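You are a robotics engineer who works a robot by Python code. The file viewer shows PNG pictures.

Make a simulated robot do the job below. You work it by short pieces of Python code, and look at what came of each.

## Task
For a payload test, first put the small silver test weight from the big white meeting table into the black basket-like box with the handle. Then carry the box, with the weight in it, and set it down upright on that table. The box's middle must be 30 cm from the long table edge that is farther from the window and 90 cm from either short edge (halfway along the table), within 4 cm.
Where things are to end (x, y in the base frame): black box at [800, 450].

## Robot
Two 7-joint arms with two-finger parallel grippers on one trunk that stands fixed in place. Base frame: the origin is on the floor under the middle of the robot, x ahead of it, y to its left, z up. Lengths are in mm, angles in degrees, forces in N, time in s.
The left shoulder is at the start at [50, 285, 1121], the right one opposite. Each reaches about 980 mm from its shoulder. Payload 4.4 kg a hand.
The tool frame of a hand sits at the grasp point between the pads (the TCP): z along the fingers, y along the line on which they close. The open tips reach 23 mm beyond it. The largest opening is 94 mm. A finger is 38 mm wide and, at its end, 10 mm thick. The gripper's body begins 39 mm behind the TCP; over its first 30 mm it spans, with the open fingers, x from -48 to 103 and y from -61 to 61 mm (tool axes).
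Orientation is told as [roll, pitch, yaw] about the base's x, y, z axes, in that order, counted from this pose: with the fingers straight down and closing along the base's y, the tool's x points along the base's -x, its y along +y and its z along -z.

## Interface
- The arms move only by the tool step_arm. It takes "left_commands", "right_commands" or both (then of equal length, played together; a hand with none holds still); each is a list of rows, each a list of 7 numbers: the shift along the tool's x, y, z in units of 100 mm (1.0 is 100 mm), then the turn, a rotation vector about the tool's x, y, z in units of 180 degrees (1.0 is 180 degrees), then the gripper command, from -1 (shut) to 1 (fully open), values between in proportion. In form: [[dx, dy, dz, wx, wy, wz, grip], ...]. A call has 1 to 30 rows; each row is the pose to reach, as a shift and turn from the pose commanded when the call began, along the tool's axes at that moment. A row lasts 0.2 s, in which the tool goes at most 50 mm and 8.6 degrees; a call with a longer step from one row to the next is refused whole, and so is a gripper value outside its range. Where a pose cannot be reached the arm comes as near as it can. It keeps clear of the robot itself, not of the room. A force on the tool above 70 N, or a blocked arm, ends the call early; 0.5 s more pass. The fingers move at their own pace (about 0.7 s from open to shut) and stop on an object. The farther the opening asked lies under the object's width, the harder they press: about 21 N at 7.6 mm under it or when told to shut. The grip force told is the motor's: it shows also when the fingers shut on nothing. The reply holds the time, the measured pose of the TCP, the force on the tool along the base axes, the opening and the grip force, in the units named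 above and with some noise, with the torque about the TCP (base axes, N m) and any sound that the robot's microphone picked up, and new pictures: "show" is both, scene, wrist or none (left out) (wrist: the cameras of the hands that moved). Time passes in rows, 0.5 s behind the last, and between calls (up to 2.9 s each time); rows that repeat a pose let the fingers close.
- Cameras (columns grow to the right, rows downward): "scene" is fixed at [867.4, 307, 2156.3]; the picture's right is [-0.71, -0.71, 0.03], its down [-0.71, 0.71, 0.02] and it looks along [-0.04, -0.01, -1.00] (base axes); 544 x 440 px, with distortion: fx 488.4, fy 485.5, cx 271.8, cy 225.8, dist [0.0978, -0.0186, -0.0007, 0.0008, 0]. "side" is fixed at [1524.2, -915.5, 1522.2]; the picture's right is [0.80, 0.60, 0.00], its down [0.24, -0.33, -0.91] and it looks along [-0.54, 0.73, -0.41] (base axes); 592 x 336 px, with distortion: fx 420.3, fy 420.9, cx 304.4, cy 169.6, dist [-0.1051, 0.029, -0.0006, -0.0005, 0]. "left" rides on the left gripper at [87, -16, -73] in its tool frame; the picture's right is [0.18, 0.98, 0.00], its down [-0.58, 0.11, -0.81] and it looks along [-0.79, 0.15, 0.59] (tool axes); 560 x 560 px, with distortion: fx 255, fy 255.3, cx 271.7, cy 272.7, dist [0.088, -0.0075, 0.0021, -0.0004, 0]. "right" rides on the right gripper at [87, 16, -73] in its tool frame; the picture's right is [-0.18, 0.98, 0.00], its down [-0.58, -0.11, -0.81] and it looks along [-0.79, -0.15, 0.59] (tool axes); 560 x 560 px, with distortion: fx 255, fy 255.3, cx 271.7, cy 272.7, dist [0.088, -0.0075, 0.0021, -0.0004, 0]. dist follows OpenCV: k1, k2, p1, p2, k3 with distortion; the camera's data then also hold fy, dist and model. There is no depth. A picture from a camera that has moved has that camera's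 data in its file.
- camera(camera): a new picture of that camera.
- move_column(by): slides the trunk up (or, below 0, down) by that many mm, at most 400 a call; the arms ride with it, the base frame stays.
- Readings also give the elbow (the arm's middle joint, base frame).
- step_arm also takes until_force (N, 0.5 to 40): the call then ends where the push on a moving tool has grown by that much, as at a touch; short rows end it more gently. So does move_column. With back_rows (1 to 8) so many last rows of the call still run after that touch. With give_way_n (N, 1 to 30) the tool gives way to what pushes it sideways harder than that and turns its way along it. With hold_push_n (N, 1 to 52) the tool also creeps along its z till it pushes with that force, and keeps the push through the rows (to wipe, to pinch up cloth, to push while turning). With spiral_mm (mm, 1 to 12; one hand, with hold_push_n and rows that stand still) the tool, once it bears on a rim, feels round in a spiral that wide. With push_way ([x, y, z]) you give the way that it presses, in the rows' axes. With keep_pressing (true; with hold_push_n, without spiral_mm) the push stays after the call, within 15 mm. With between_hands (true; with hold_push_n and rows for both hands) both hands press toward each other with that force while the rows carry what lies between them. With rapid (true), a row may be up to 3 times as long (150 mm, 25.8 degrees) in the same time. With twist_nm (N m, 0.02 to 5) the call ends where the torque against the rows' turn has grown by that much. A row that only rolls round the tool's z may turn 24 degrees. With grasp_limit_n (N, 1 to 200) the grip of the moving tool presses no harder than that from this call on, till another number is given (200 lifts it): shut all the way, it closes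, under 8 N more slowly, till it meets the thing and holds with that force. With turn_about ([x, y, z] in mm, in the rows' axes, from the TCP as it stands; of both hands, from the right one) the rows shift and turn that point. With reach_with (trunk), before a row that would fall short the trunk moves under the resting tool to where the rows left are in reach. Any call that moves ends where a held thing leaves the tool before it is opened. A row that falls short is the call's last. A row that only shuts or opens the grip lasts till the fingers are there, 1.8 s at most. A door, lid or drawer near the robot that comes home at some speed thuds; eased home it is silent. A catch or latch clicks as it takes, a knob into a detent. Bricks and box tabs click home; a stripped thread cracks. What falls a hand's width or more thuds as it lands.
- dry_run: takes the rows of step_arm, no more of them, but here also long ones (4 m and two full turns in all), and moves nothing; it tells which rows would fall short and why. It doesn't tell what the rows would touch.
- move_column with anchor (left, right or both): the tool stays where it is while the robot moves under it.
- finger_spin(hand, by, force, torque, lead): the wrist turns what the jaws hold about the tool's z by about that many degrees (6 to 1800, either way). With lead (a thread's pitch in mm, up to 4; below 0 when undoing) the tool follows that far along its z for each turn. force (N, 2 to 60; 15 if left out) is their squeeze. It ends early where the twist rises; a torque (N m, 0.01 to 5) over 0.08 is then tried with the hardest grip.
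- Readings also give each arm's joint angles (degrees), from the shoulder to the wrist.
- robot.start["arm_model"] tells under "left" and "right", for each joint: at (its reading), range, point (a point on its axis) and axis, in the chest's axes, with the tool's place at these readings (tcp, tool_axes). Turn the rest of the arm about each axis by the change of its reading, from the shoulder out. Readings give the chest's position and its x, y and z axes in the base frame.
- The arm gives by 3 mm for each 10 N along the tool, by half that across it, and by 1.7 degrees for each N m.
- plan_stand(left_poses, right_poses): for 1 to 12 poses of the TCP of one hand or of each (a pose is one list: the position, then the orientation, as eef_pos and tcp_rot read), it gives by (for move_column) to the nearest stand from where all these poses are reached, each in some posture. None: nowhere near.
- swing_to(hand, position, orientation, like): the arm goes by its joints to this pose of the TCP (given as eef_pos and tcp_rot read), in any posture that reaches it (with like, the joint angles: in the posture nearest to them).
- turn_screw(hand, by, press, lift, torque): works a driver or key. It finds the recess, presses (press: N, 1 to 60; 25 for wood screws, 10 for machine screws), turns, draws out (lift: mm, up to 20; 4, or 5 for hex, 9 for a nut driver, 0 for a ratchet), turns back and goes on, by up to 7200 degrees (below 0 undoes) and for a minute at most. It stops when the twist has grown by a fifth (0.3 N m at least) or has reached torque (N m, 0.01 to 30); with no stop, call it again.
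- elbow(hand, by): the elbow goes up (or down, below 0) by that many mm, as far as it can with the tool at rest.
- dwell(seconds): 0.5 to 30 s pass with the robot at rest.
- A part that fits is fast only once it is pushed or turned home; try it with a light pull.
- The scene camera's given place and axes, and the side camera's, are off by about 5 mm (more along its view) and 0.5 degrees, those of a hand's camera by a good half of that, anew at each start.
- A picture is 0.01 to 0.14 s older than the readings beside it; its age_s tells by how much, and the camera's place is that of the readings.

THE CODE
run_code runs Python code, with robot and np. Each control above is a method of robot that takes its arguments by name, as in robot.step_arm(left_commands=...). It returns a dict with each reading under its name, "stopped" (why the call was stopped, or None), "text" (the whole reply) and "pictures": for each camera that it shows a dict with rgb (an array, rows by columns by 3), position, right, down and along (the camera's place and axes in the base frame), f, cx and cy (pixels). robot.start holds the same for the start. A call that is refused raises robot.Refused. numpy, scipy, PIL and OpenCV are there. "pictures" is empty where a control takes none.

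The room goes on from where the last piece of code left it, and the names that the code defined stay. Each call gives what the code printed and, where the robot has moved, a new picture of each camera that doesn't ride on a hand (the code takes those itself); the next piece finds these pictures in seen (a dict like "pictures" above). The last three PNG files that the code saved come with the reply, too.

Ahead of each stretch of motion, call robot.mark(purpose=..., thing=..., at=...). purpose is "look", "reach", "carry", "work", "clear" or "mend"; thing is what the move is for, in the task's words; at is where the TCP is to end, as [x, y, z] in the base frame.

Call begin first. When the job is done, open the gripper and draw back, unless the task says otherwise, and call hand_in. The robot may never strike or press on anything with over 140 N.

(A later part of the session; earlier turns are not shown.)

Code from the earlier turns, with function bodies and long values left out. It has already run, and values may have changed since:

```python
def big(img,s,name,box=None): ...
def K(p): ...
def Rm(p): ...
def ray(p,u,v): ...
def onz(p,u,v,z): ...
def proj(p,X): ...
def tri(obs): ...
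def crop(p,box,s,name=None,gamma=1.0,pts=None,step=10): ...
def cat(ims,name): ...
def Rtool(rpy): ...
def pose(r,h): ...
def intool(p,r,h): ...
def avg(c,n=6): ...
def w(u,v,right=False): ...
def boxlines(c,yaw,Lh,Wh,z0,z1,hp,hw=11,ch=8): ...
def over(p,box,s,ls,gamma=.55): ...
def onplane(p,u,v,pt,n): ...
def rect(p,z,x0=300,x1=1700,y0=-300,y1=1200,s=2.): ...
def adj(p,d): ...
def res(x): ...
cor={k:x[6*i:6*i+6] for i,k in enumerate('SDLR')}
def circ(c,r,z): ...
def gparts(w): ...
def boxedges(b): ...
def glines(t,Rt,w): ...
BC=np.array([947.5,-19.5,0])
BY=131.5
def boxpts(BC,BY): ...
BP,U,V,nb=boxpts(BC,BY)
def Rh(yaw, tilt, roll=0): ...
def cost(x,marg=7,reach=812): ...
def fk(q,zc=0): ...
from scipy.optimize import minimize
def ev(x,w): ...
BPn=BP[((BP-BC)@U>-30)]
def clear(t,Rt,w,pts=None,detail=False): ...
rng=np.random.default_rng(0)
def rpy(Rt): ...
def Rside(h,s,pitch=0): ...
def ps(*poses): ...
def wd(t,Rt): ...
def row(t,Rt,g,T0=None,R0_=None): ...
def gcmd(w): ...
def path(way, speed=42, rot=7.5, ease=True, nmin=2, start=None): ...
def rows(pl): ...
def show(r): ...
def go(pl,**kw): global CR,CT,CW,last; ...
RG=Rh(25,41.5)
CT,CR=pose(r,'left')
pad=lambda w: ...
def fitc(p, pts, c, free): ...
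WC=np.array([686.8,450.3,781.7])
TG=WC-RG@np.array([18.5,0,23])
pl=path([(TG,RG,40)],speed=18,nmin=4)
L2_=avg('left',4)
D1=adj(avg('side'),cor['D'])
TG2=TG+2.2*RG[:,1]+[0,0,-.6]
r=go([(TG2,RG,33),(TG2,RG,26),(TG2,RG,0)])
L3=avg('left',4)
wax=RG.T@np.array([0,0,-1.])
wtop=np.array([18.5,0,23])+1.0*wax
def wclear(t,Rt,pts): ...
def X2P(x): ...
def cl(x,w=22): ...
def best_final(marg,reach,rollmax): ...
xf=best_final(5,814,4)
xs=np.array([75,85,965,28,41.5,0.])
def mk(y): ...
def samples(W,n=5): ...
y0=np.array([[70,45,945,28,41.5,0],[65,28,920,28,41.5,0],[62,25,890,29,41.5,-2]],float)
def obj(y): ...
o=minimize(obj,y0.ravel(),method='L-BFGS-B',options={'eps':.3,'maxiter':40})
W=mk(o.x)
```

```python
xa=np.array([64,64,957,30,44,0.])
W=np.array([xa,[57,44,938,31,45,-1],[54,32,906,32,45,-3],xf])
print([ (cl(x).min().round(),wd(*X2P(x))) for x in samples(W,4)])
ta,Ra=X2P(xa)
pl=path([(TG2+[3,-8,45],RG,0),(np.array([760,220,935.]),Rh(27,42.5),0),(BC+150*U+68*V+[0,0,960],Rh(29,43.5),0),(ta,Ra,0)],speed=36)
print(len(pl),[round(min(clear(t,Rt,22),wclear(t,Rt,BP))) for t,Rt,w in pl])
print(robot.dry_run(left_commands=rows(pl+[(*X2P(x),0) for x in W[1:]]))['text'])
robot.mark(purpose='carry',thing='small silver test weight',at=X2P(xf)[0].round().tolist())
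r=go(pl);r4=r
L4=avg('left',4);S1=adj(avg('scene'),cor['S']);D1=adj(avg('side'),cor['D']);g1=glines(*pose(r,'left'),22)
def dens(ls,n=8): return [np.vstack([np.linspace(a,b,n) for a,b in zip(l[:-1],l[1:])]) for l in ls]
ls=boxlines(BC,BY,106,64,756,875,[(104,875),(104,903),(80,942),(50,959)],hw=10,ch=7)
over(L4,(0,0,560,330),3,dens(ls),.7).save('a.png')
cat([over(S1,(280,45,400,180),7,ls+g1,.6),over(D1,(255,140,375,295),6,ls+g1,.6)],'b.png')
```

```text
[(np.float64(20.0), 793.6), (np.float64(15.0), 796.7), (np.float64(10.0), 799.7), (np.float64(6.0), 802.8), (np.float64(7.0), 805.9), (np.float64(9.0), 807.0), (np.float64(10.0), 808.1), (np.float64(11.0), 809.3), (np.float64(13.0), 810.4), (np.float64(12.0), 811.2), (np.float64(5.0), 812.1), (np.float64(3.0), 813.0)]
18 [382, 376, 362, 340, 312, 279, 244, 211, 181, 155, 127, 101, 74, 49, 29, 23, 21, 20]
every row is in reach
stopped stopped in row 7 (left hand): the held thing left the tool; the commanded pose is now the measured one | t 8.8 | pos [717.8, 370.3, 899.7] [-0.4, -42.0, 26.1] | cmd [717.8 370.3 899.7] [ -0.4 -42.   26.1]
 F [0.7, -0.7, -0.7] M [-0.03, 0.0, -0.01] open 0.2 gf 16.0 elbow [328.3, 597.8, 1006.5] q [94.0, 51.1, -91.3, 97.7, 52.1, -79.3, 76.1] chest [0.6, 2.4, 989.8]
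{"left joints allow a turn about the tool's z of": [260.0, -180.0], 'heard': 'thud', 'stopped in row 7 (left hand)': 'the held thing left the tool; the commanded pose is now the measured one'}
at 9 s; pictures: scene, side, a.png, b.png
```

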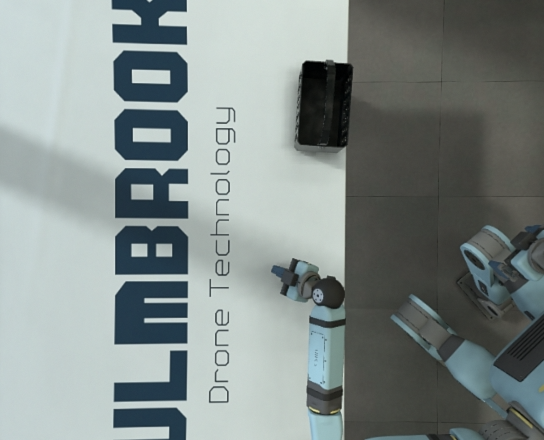

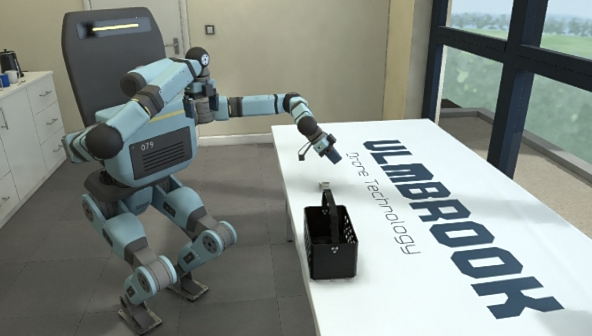

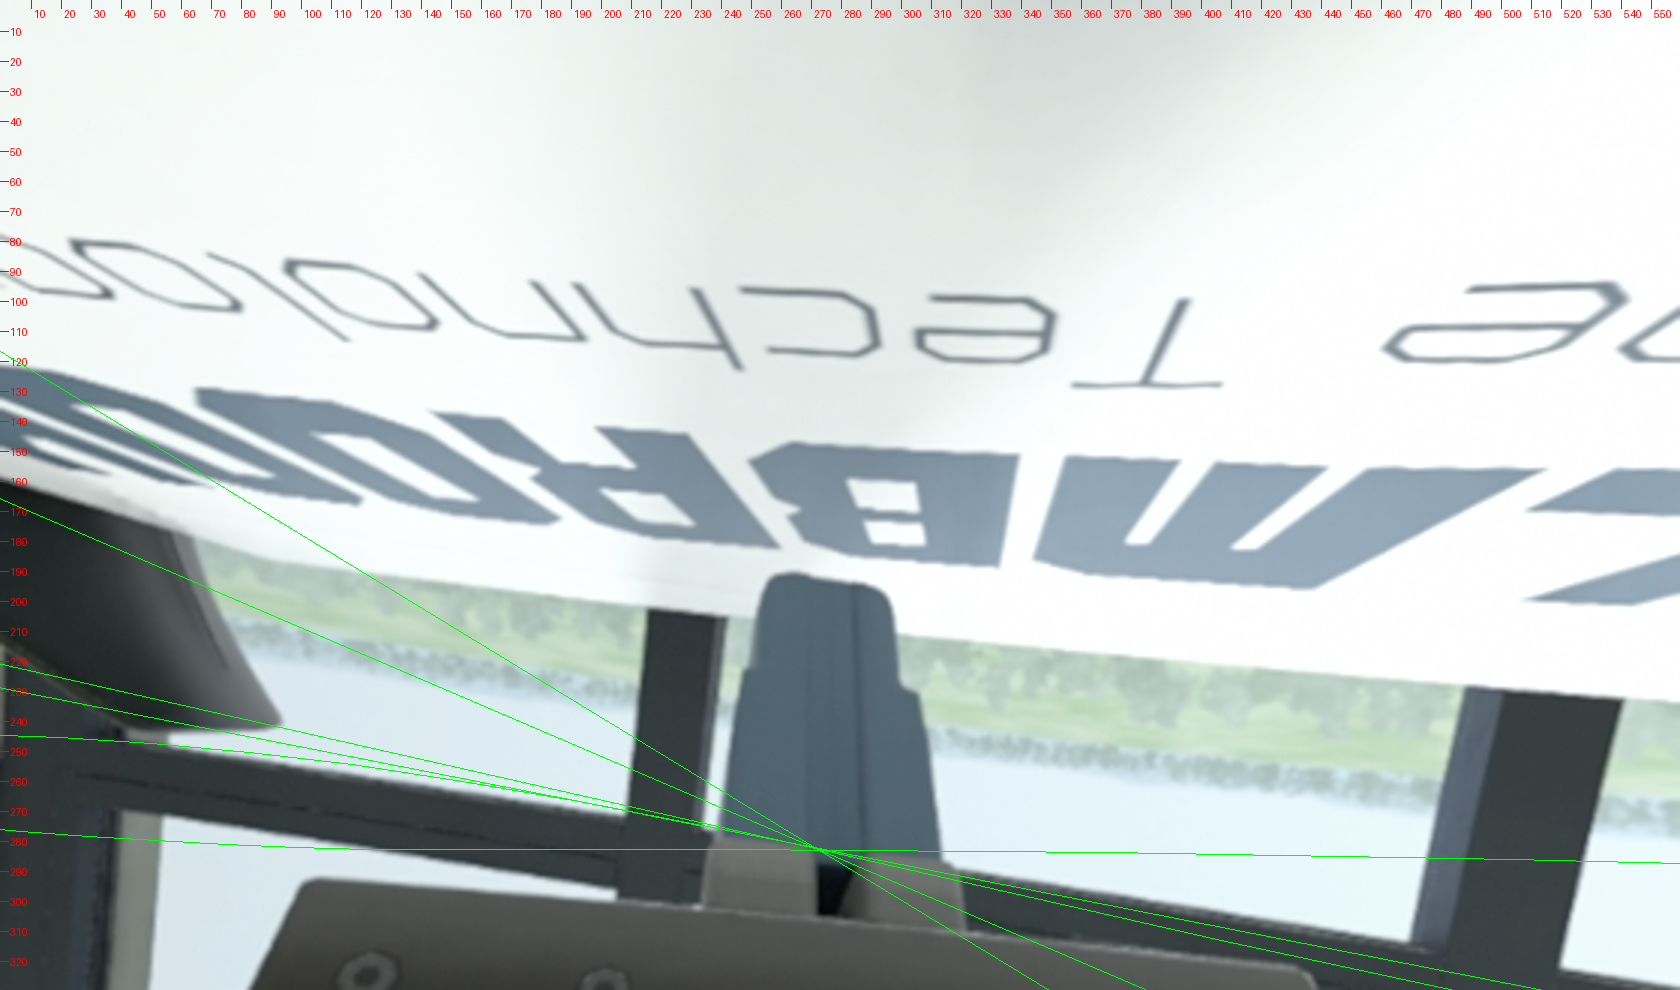

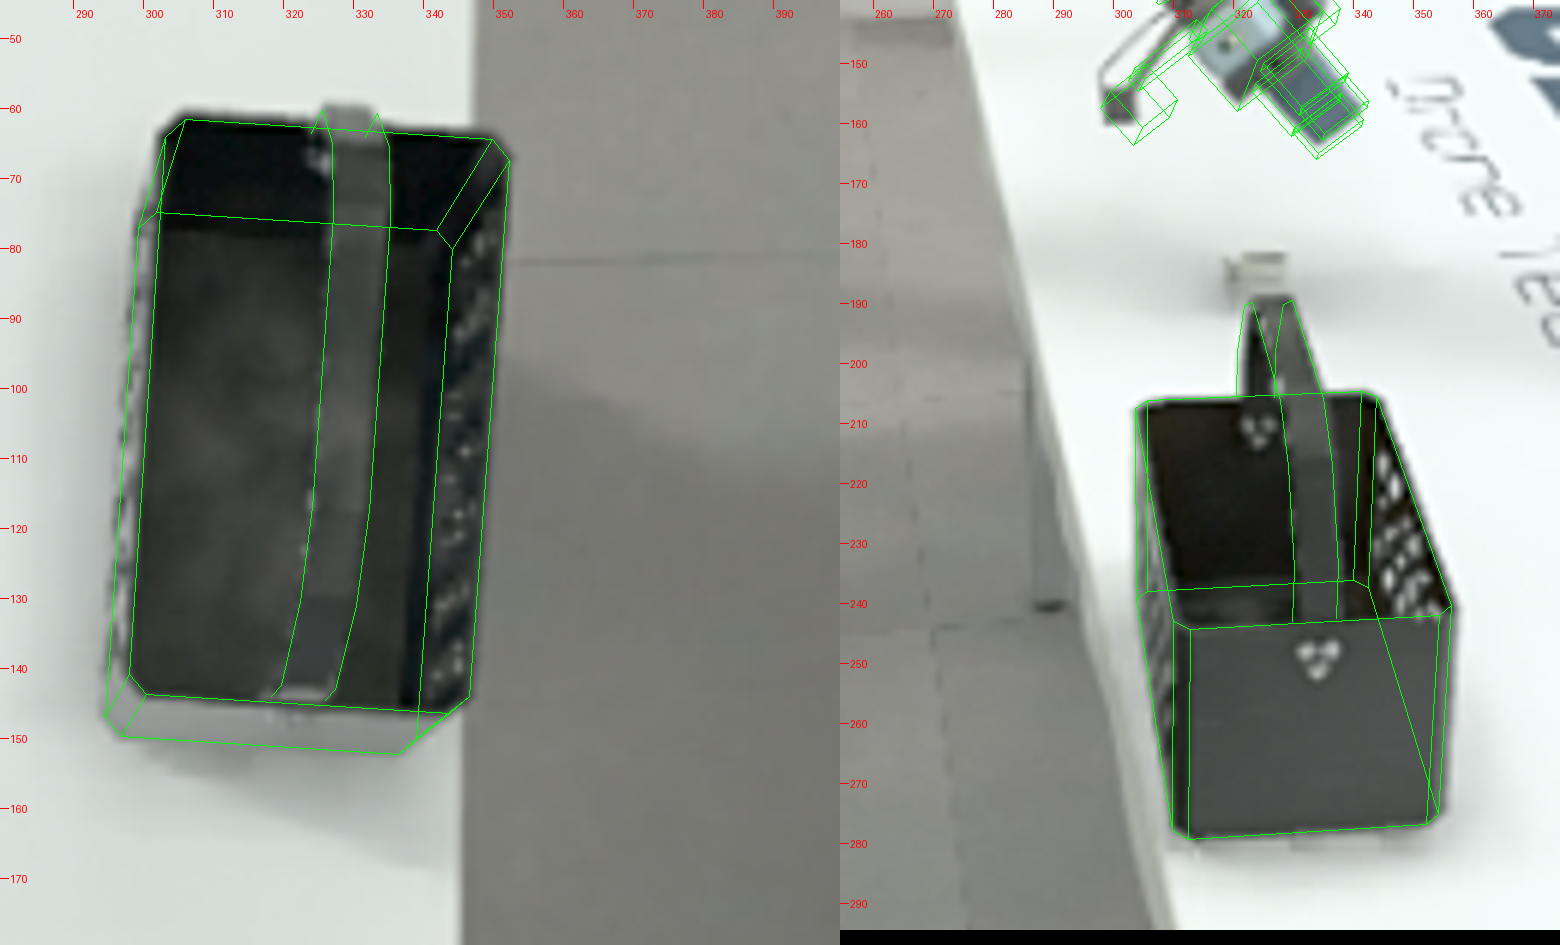

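```python
Sa=adj(avg('scene'),cor['S']);Da=adj(avg('side'),cor['D']);La=avg('left',3);Ra_=adj(avg('right',4),cor['R'])
cat([crop(D1,(305,170,345,200),16),crop(Da,(305,170,345,200),16)],'a.png')
cat([crop(Sa,(255,235,360,330),8),crop(Ra_,(0,0,560,330),2,step=20)],'b.png')
print(onz(Da,325,185,765),onz(Da,319,185,765),onz(Da,328.5,184.5,765))
X=onz(Da,325,185,765);print(proj(Sa,X),proj(Ra_,X),proj(La,X))
```

```text
[675.24997147 371.5782404  765.        ] [655.48485255 357.12936759 765.        ] [684.22960068 383.86935198 765.        ]
[[289.38235513 276.73626862]] [[526.13749852 148.96006065]] [[ 456.60306688 -321.68708103]]
at 9 s; pictures: a.png, b.png
```

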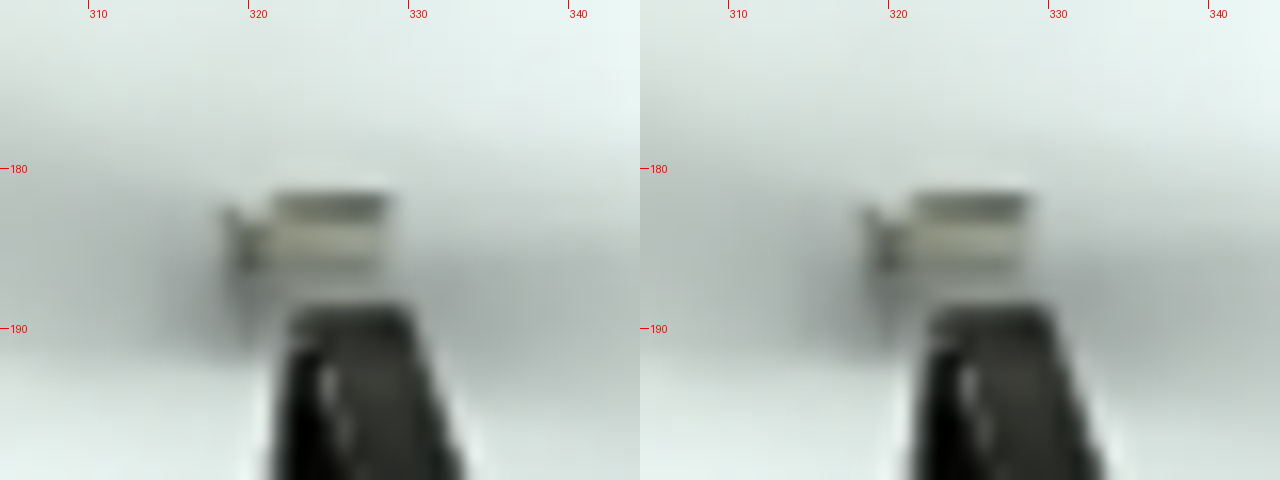

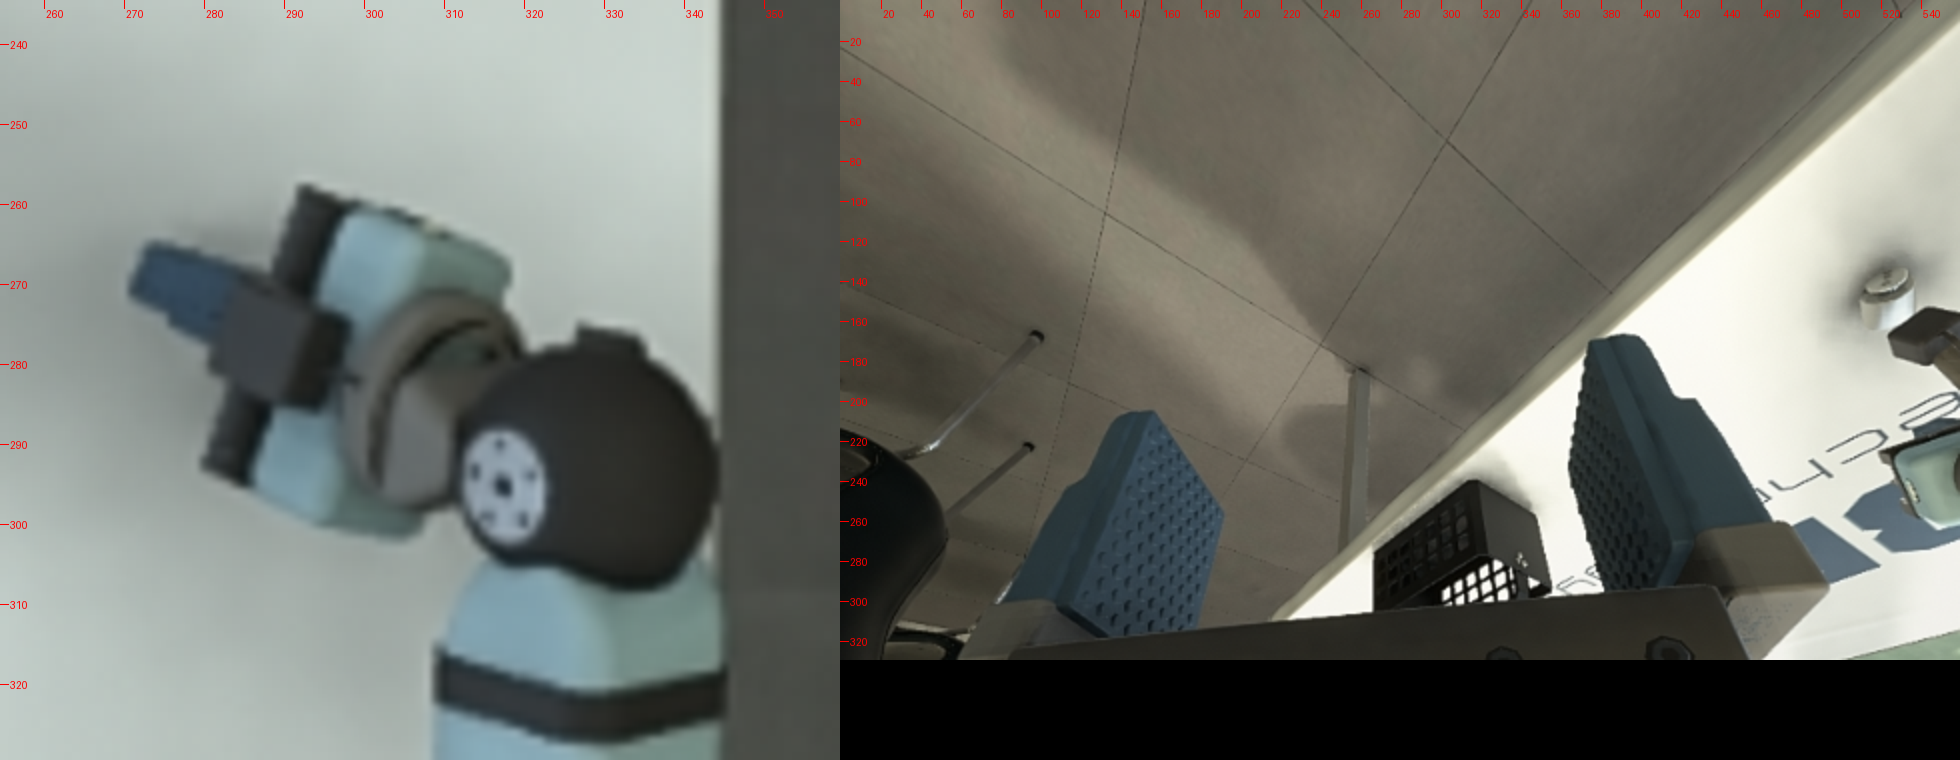

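```python
def wlines(c,hd,z=765.5):
    a=np.radians(hd);e=np.array([np.cos(a),np.sin(a),0]);n=np.array([-e[1],e[0],0]);c=np.array([c[0],c[1],z])
    cc=lambda s,r:[c+s*e+r*(np.cos(t)*n+np.sin(t)*np.array([0,0,1])) for t in np.linspace(0,2*np.pi,25)]
    return [cc(15.5,15.3),cc(-15.5,15.3),cc(-27,11)]
print(tri([(Ra_,523.5,140.5),(Da,318.7,185)]))
wl2=wlines((677,368),40)
cat([over(Da,(305,170,345,200),16,wl2,1),over(Ra_,(495,120,555,180),10,wl2,1),crop(Ra_,(495,120,555,180),10)],'a.png')
```

```text
(array([655.8, 356. , 766.8]), [1.4, 1.4])
at 9 s; pictures: a.png
```

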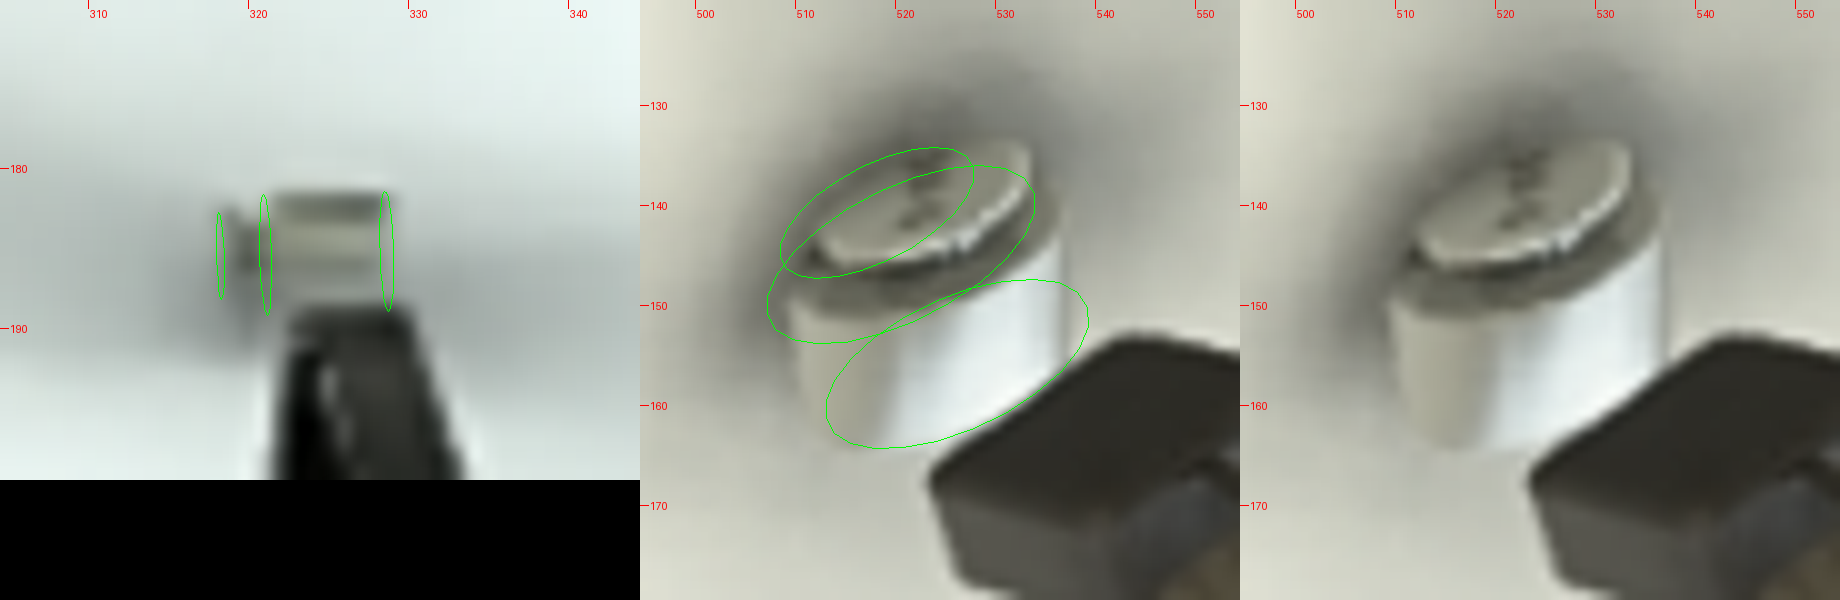

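```python
hd=30;e=np.array([np.cos(np.radians(hd)),np.sin(np.radians(hd)),0]);RG2=Rh(hd,30)
TG3=np.array([677,368.5,782.])-1*e
robot.mark(purpose='mend',thing='small silver test weight',at=TG3.round().tolist())
CW=0
pl=path([(TG3-14*e+[0,0,44],RG2,54)],speed=32)
r=go(pl);r5=r
L5=avg('left',4);Sa=adj(avg('scene'),cor['S']);Da=adj(avg('side'),cor['D'])
wl2=wlines((678,369),30)
cat([over(L5,(200,20,360,220),5,wl2,.9),over(Sa,(270,255,310,295),12,wl2,.8),over(Da,(305,160,345,200),12,wl2,1)],'a.png')
print(L5['position'],CT+CR@np.array([87,-16,-73]))
```

```text
stopped None | t 10.3 | pos [661.4, 360.3, 826.8] [0.1, -30.1, 30.4] | cmd [664. 361. 826.] [  0. -30.  30.]
 F [-0.2, -0.4, -0.7] M [0.03, 0.02, 0.03] open 54.2 gf 0.1 elbow [315.6, 610.9, 986.1] q [88.9, 53.5, -91.9, 102.9, 59.0, -82.6, 82.4] chest [0.5, 0.6, 992.2]
{"left joints allow a turn about the tool's z of": [260.0, -170.0]}
[572.7 290.6 848.6] [575.14969171 291.22148847 845.71985448]
at 10 s; pictures: scene, side, a.png
```

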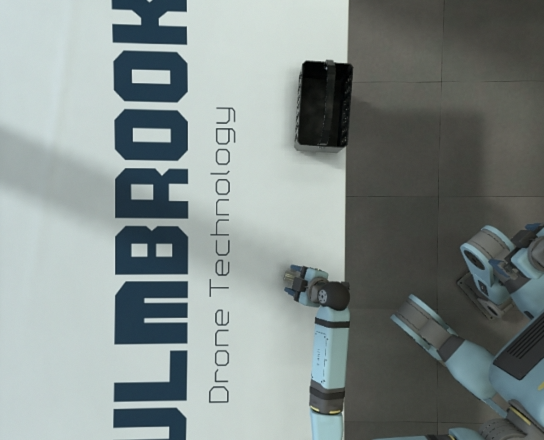

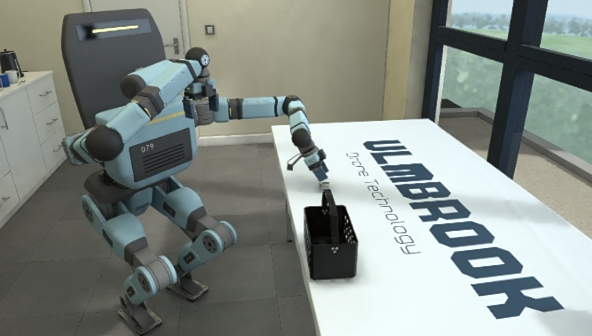

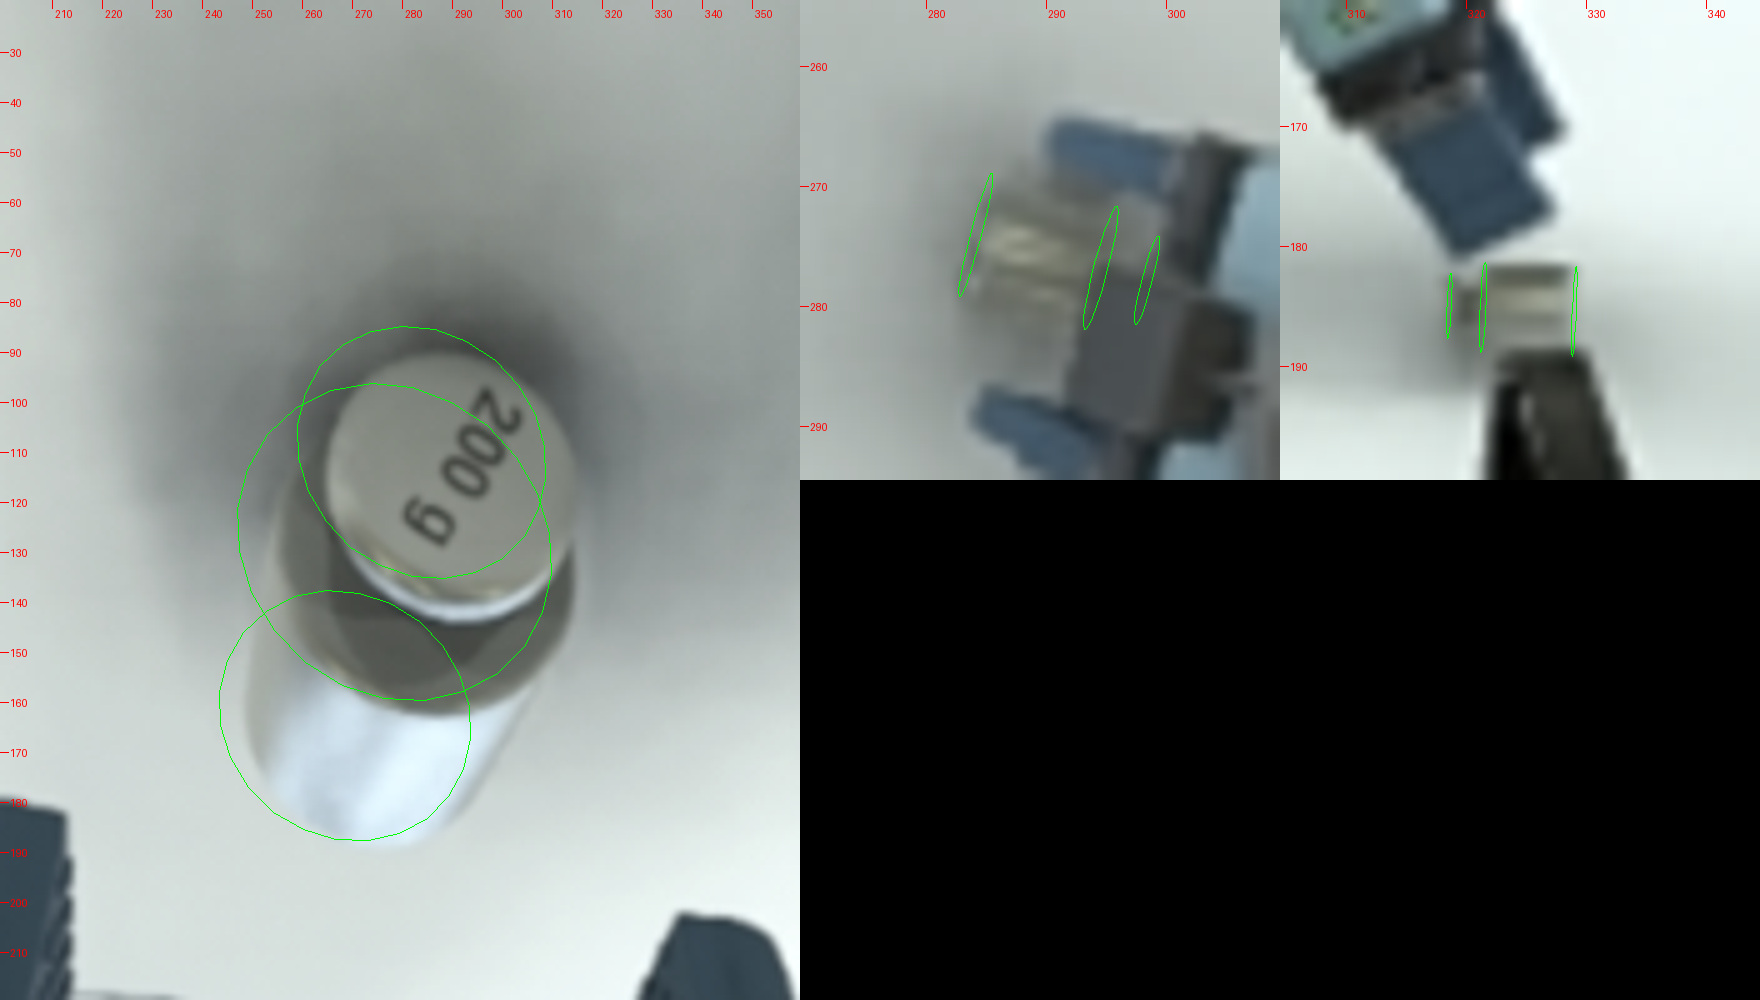

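```python
CT=CT+np.array([-3,-.7,.3])
RG2=Rh(29,30);TG3=np.array([675.5,371.2,781.5])
robot.mark(purpose='mend',thing='small silver test weight',at=TG3.round().tolist())
pl=path([(TG3,RG2,44)],speed=20,nmin=4)
r=go(pl)
L6=avg('left',4);Da=adj(avg('side'),cor['D'])
cat([crop(L6,(190,130,370,310),5,gamma=.8),crop(Da,(305,160,345,200),16)],'a.png')
```

```text
stopped None | t 11.9 | pos [674.9, 372.1, 783.3] [0.0, -29.9, 29.5] | cmd [675.5 371.2 781.5] [  0. -30.  29.]
 F [1.2, -0.7, -0.3] M [-0.05, 0.04, 0.0] open 44.3 gf 0.1 elbow [315.3, 610.4, 964.4] q [84.9, 53.1, -92.6, 99.4, 56.2, -77.8, 80.9] chest [0.6, 0.7, 992.2]
{"left joints allow a turn about the tool's z of": [260.0, -100.0]}
at 12 s; pictures: scene, side, a.png
```

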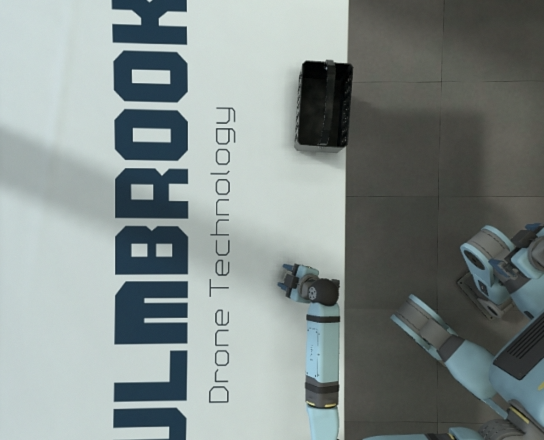

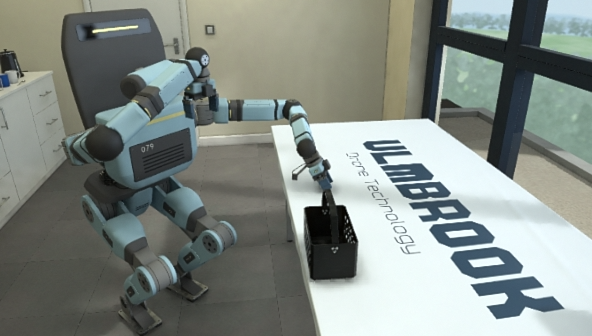

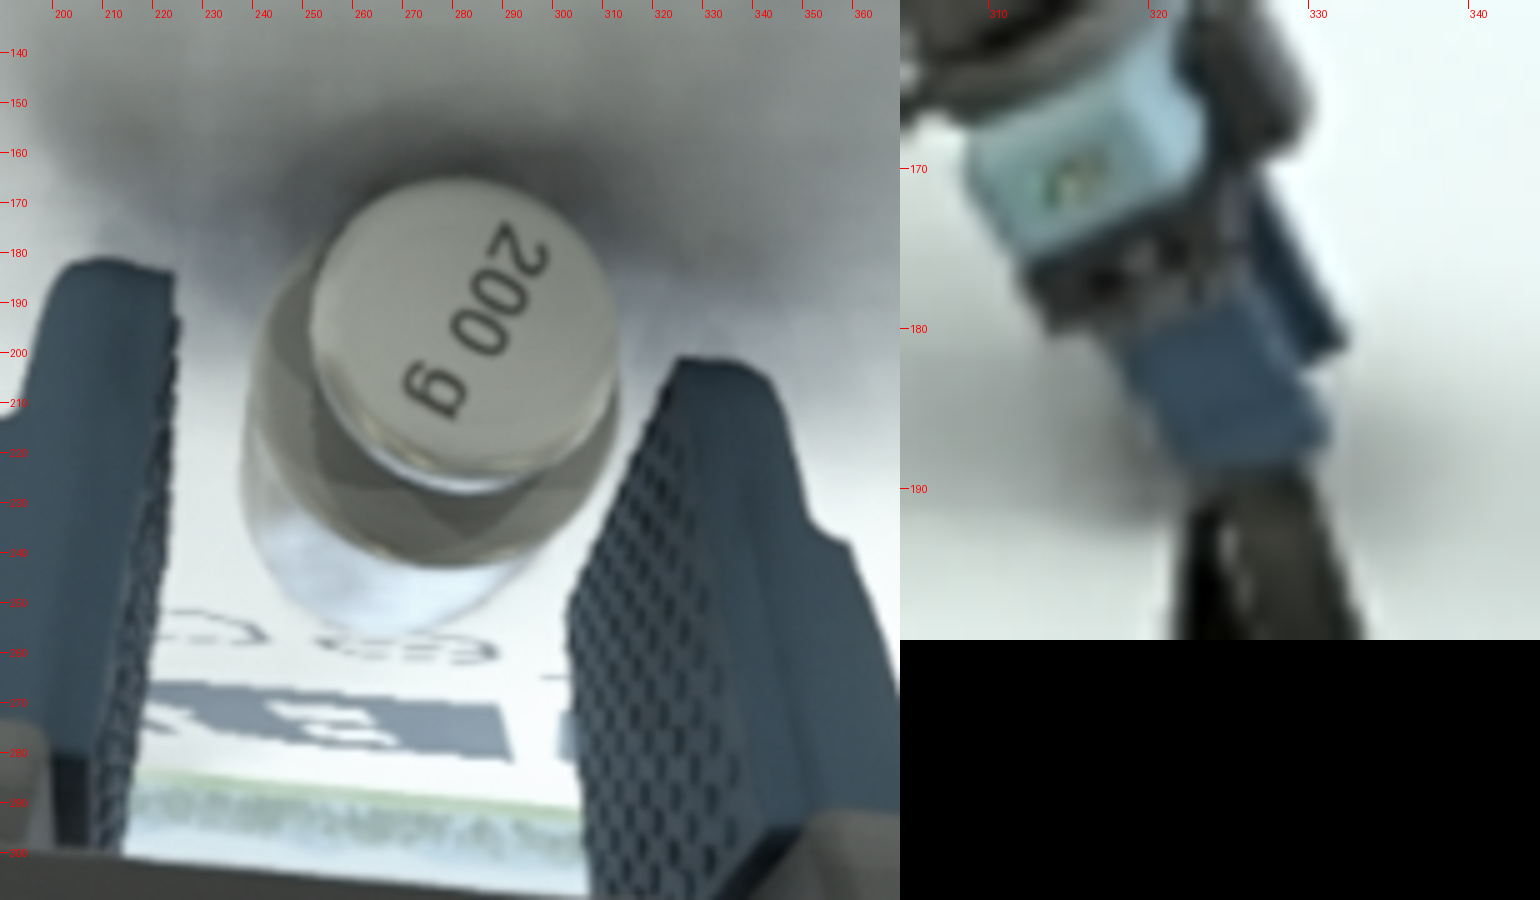

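```python
e=np.array([np.cos(np.radians(29)),np.sin(np.radians(29)),0]);TG4=TG3-2*e+[0,0,-.8]
r=go([(TG4,RG2,36),(TG4,RG2,0)])
L6=avg('left',4);crop(L6,(190,130,370,310),5,'a.png',gamma=.8)
wax=RG2.T@e; wtop=RG2.T@(np.array([676.8,371.6,765])-TG4-np.array([0,0,1.5])-27*e)
def wclear(t,Rt,pts):
    q=(pts-t)@Rt-wtop;h=q@wax;rr=np.linalg.norm(q-np.outer(h,wax),axis=1)
    d=np.stack([rr-15,np.abs(h-21.5)-21.5],1);return (np.linalg.norm(np.maximum(d,0),axis=1)+np.minimum(d.max(1),0)).min()
def cl(x,w=29):
    t,Rt=X2P(x);return np.r_[clear(t,Rt,w,BPn,True),wclear(t,Rt,BPn)]
res_=[]
for k in range(8):
    x0=np.array([rng.uniform(50,65),rng.uniform(20,30),rng.uniform(870,885),rng.uniform(30,50),rng.uniform(30,42),-8])
    def con(x):
        t,Rt,d,c,ins,low=ev(x,38);return np.r_[815-d,c-4.5,ins,wclear(t,Rt,BPn)-6]
    def fo(x):
        t,Rt=X2P(x);return (t+Rt@(wtop+26*wax))[2]
    o=minimize(fo,x0,method='SLSQP',bounds=[(20,90),(0,50),(840,900),(0,70),(5,55),(-20,0)],constraints={'type':'ineq','fun':con},options={'maxiter':60,'eps':.2})
    if con(o.x).min()>-.5: res_.append((o.fun,o.x));print(round(o.fun,1),o.x.round(1),cl(o.x,38).round())
```

```text
stopped None | t 12.8 | pos [673.7, 370.5, 781.7] [0.0, -29.9, 29.5] | cmd [673.8 370.2 780.7] [  0. -30.  29.]
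 F [-0.6, -0.5, 0.1] M [-0.02, 0.04, 0.04] open 29.5 gf 21.5 elbow [315.3, 610.4, 964.4] q [84.8, 53.1, -92.6, 99.6, 56.1, -77.9, 81.1] chest [0.6, 0.7, 992.2]
{"left joints allow a turn about the tool's z of": [260.0, -100.0]}
849.8 [ 54.8  27.4 866.5  41.5  32.7 -12.7] [18. 15.  4.  4.  5.  4. 58. 56. 28. 10.]
851.9 [ 56.3  23.8 868.6  34.6  36.   -7.8] [17. 17.  7.  4.  4.  4. 53. 54. 28. 13.]
849.7 [ 54.9  27.4 866.4  41.5  32.7 -12.7] [18. 15.  4.  4.  4.  4. 58. 56. 28. 10.]
849.7 [ 54.8  27.4 866.4  41.6  32.6 -12.7] [18. 15.  4.  4.  4.  4. 58. 56. 28. 10.]
849.8 [ 54.8  27.4 866.5  41.6  32.7 -12.7] [18. 15.  4.  5.  4.  4. 58. 56. 28. 10.]
849.8 [ 54.8  27.4 866.5  41.5  32.7 -12.7] [18. 15.  4.  4.  5.  4. 58. 56. 28. 10.]
849.8 [ 54.7  27.4 866.5  41.5  32.7 -12.7] [18. 15.  4.  5.  5.  4. 58. 56. 28. 10.]
849.8 [ 54.8  27.4 866.5  41.5  32.7 -12.7] [18. 15.  4.  5.  4.  4. 58. 56. 28. 10.]
at 13 s; pictures: scene, side, a.png
```

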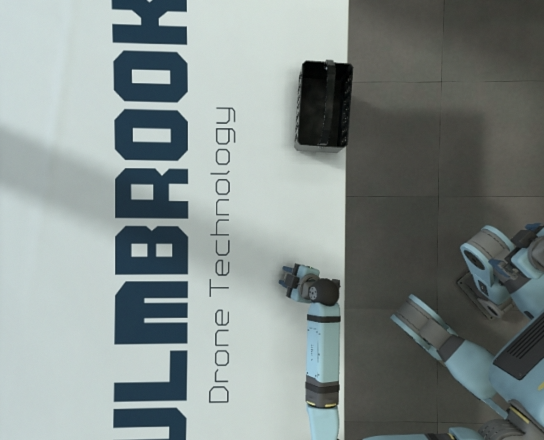

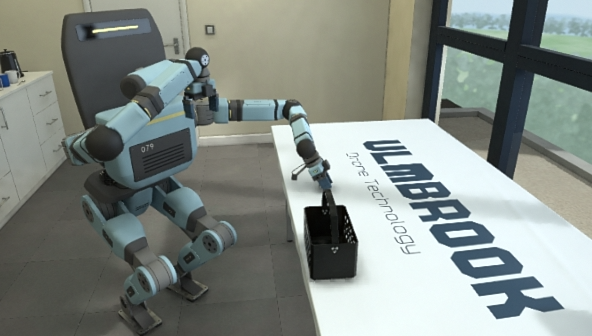

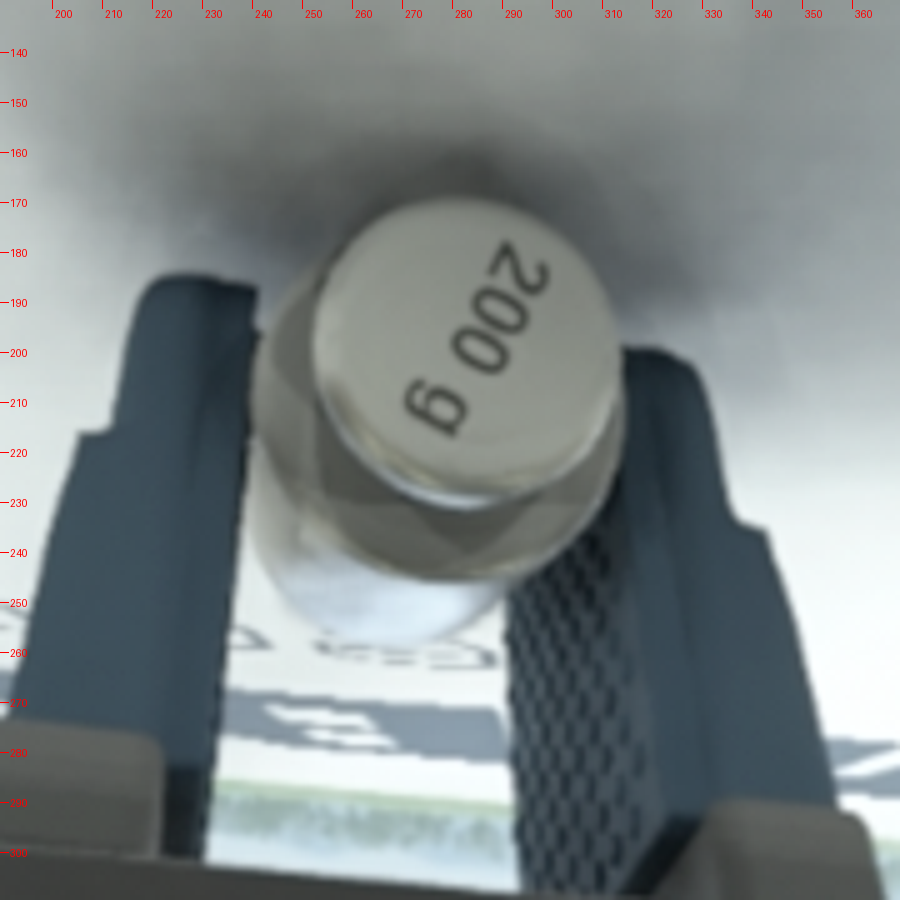

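```python
xf=np.array([55.6,25.6,867.8,38,34.4,-10.3]);print(cl(xf,38).round(1),wd(*X2P(xf)))
xa=np.array([58,58,932,35,42,-6.])
W=np.array([xa,[52,36,905,36,42,-8],[52,31,885,37,38.5,-9.5],xf])
print([ (float(cl(x).min().round()),wd(*X2P(x))) for x in samples(W,4)])
ta,Ra=X2P(xa)
pl=path([(TG4+[3,-6,40],RG2,0),(np.array([745,215,905.]),Rh(31,35,-2),0),(BC+150*U+64*V+[0,0,938],Rh(33.5,40,-4.5),0),(ta,Ra,0)],speed=34)
print(len(pl),[round(min(clear(t,Rt,29),wclear(t,Rt,BP))) for t,Rt,w in pl])
print(robot.dry_run(left_commands=rows(pl+[(*X2P(x),0) for x in W[1:]]))['text'])
```

```text
[17.8 16.   6.3  4.5  4.6  4.2 55.6 55.6 28.2 11.5] 815.0
[(18.0, 797.3), (15.0, 800.0), (7.0, 802.8), (3.0, 805.5), (6.0, 808.3), (6.0, 809.2), (6.0, 810.2), (6.0, 811.1), (5.0, 812.0), (5.0, 812.7), (5.0, 813.5), (5.0, 814.2)]
17 [323, 316, 301, 278, 249, 217, 188, 163, 137, 109, 82, 60, 43, 33, 25, 16, 18]
every row is in reach
at 13 s; pictures: scene, side
```

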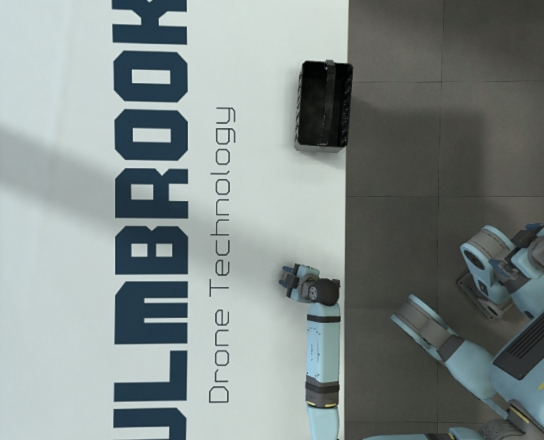

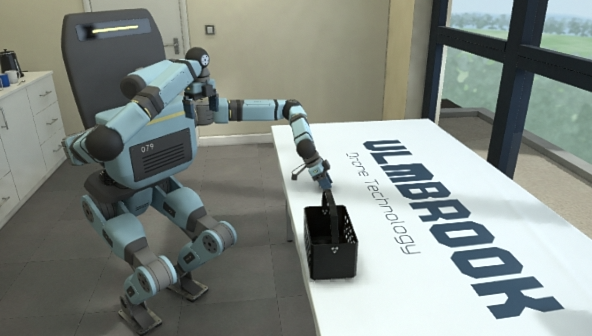

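```python
xa=np.array([57,54,936,35,42,-6.]);ta,Ra=X2P(xa)
pl=path([(TG4+[3,-6,40],RG2,0),(np.array([745,215,905.]),Rh(31,35,-2),0),(BC+150*U+60*V+[0,0,942],Rh(33.5,40,-4.5),0),(ta,Ra,0)],speed=34)
print(len(pl),[round(min(clear(t,Rt,29),wclear(t,Rt,BP))) for t,Rt,w in pl])
robot.mark(purpose='carry',thing='small silver test weight',at=X2P(xf)[0].round().tolist())
r=go(pl);r7=r
L7=avg('left',4);S1=adj(avg('scene'),cor['S']);D1=adj(avg('side'),cor['D']);g1=glines(*pose(r,'left'),29.5)
def vis(p,ls):
    out=[]
    for l in dens(ls):
        c=(l-p['position'])@Rm(p).T;ok=(c[:,2]>5)&(np.hypot(c[:,0],c[:,1])<1.6*c[:,2])
        for i in range(len(l)-1):
            if ok[i] and ok[i+1]: out.append(l[i:i+2])
    return out
over(L7,(0,0,560,400),3,vis(L7,ls),.6).save('a.png')
cat([over(S1,(280,45,400,180),7,ls+g1,.6),over(D1,(255,140,375,295),6,ls+g1,.6)],'b.png')
print(L7['position'],CT+CR@np.array([87,-16,-73]))
```

```text
17 [323, 316, 301, 278, 249, 217, 188, 163, 137, 109, 82, 61, 43, 29, 22, 12, 14]
stopped None | t 16.7 | pos [871.3, -11.0, 935.8] [-5.7, -42.2, 35.3] | cmd [869.3 -12.6 936. ] [ -6. -42.  35.]
 F [0.3, -0.5, -1.4] M [0.01, 0.01, 0.02] open 29.5 gf 21.5 elbow [455.8, 184.0, 1025.6] q [95.3, -11.3, -89.9, 29.0, 53.9, -77.9, 76.3] chest [0.1, 1.0, 988.9]
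{"left joints allow a turn about the tool's z of": [250.0, -100.0]}
[781.5 -84.2 933.7] [780.36589923 -84.96444285 932.98090126]
at 17 s; pictures: scene, side, a.png, b.png
```

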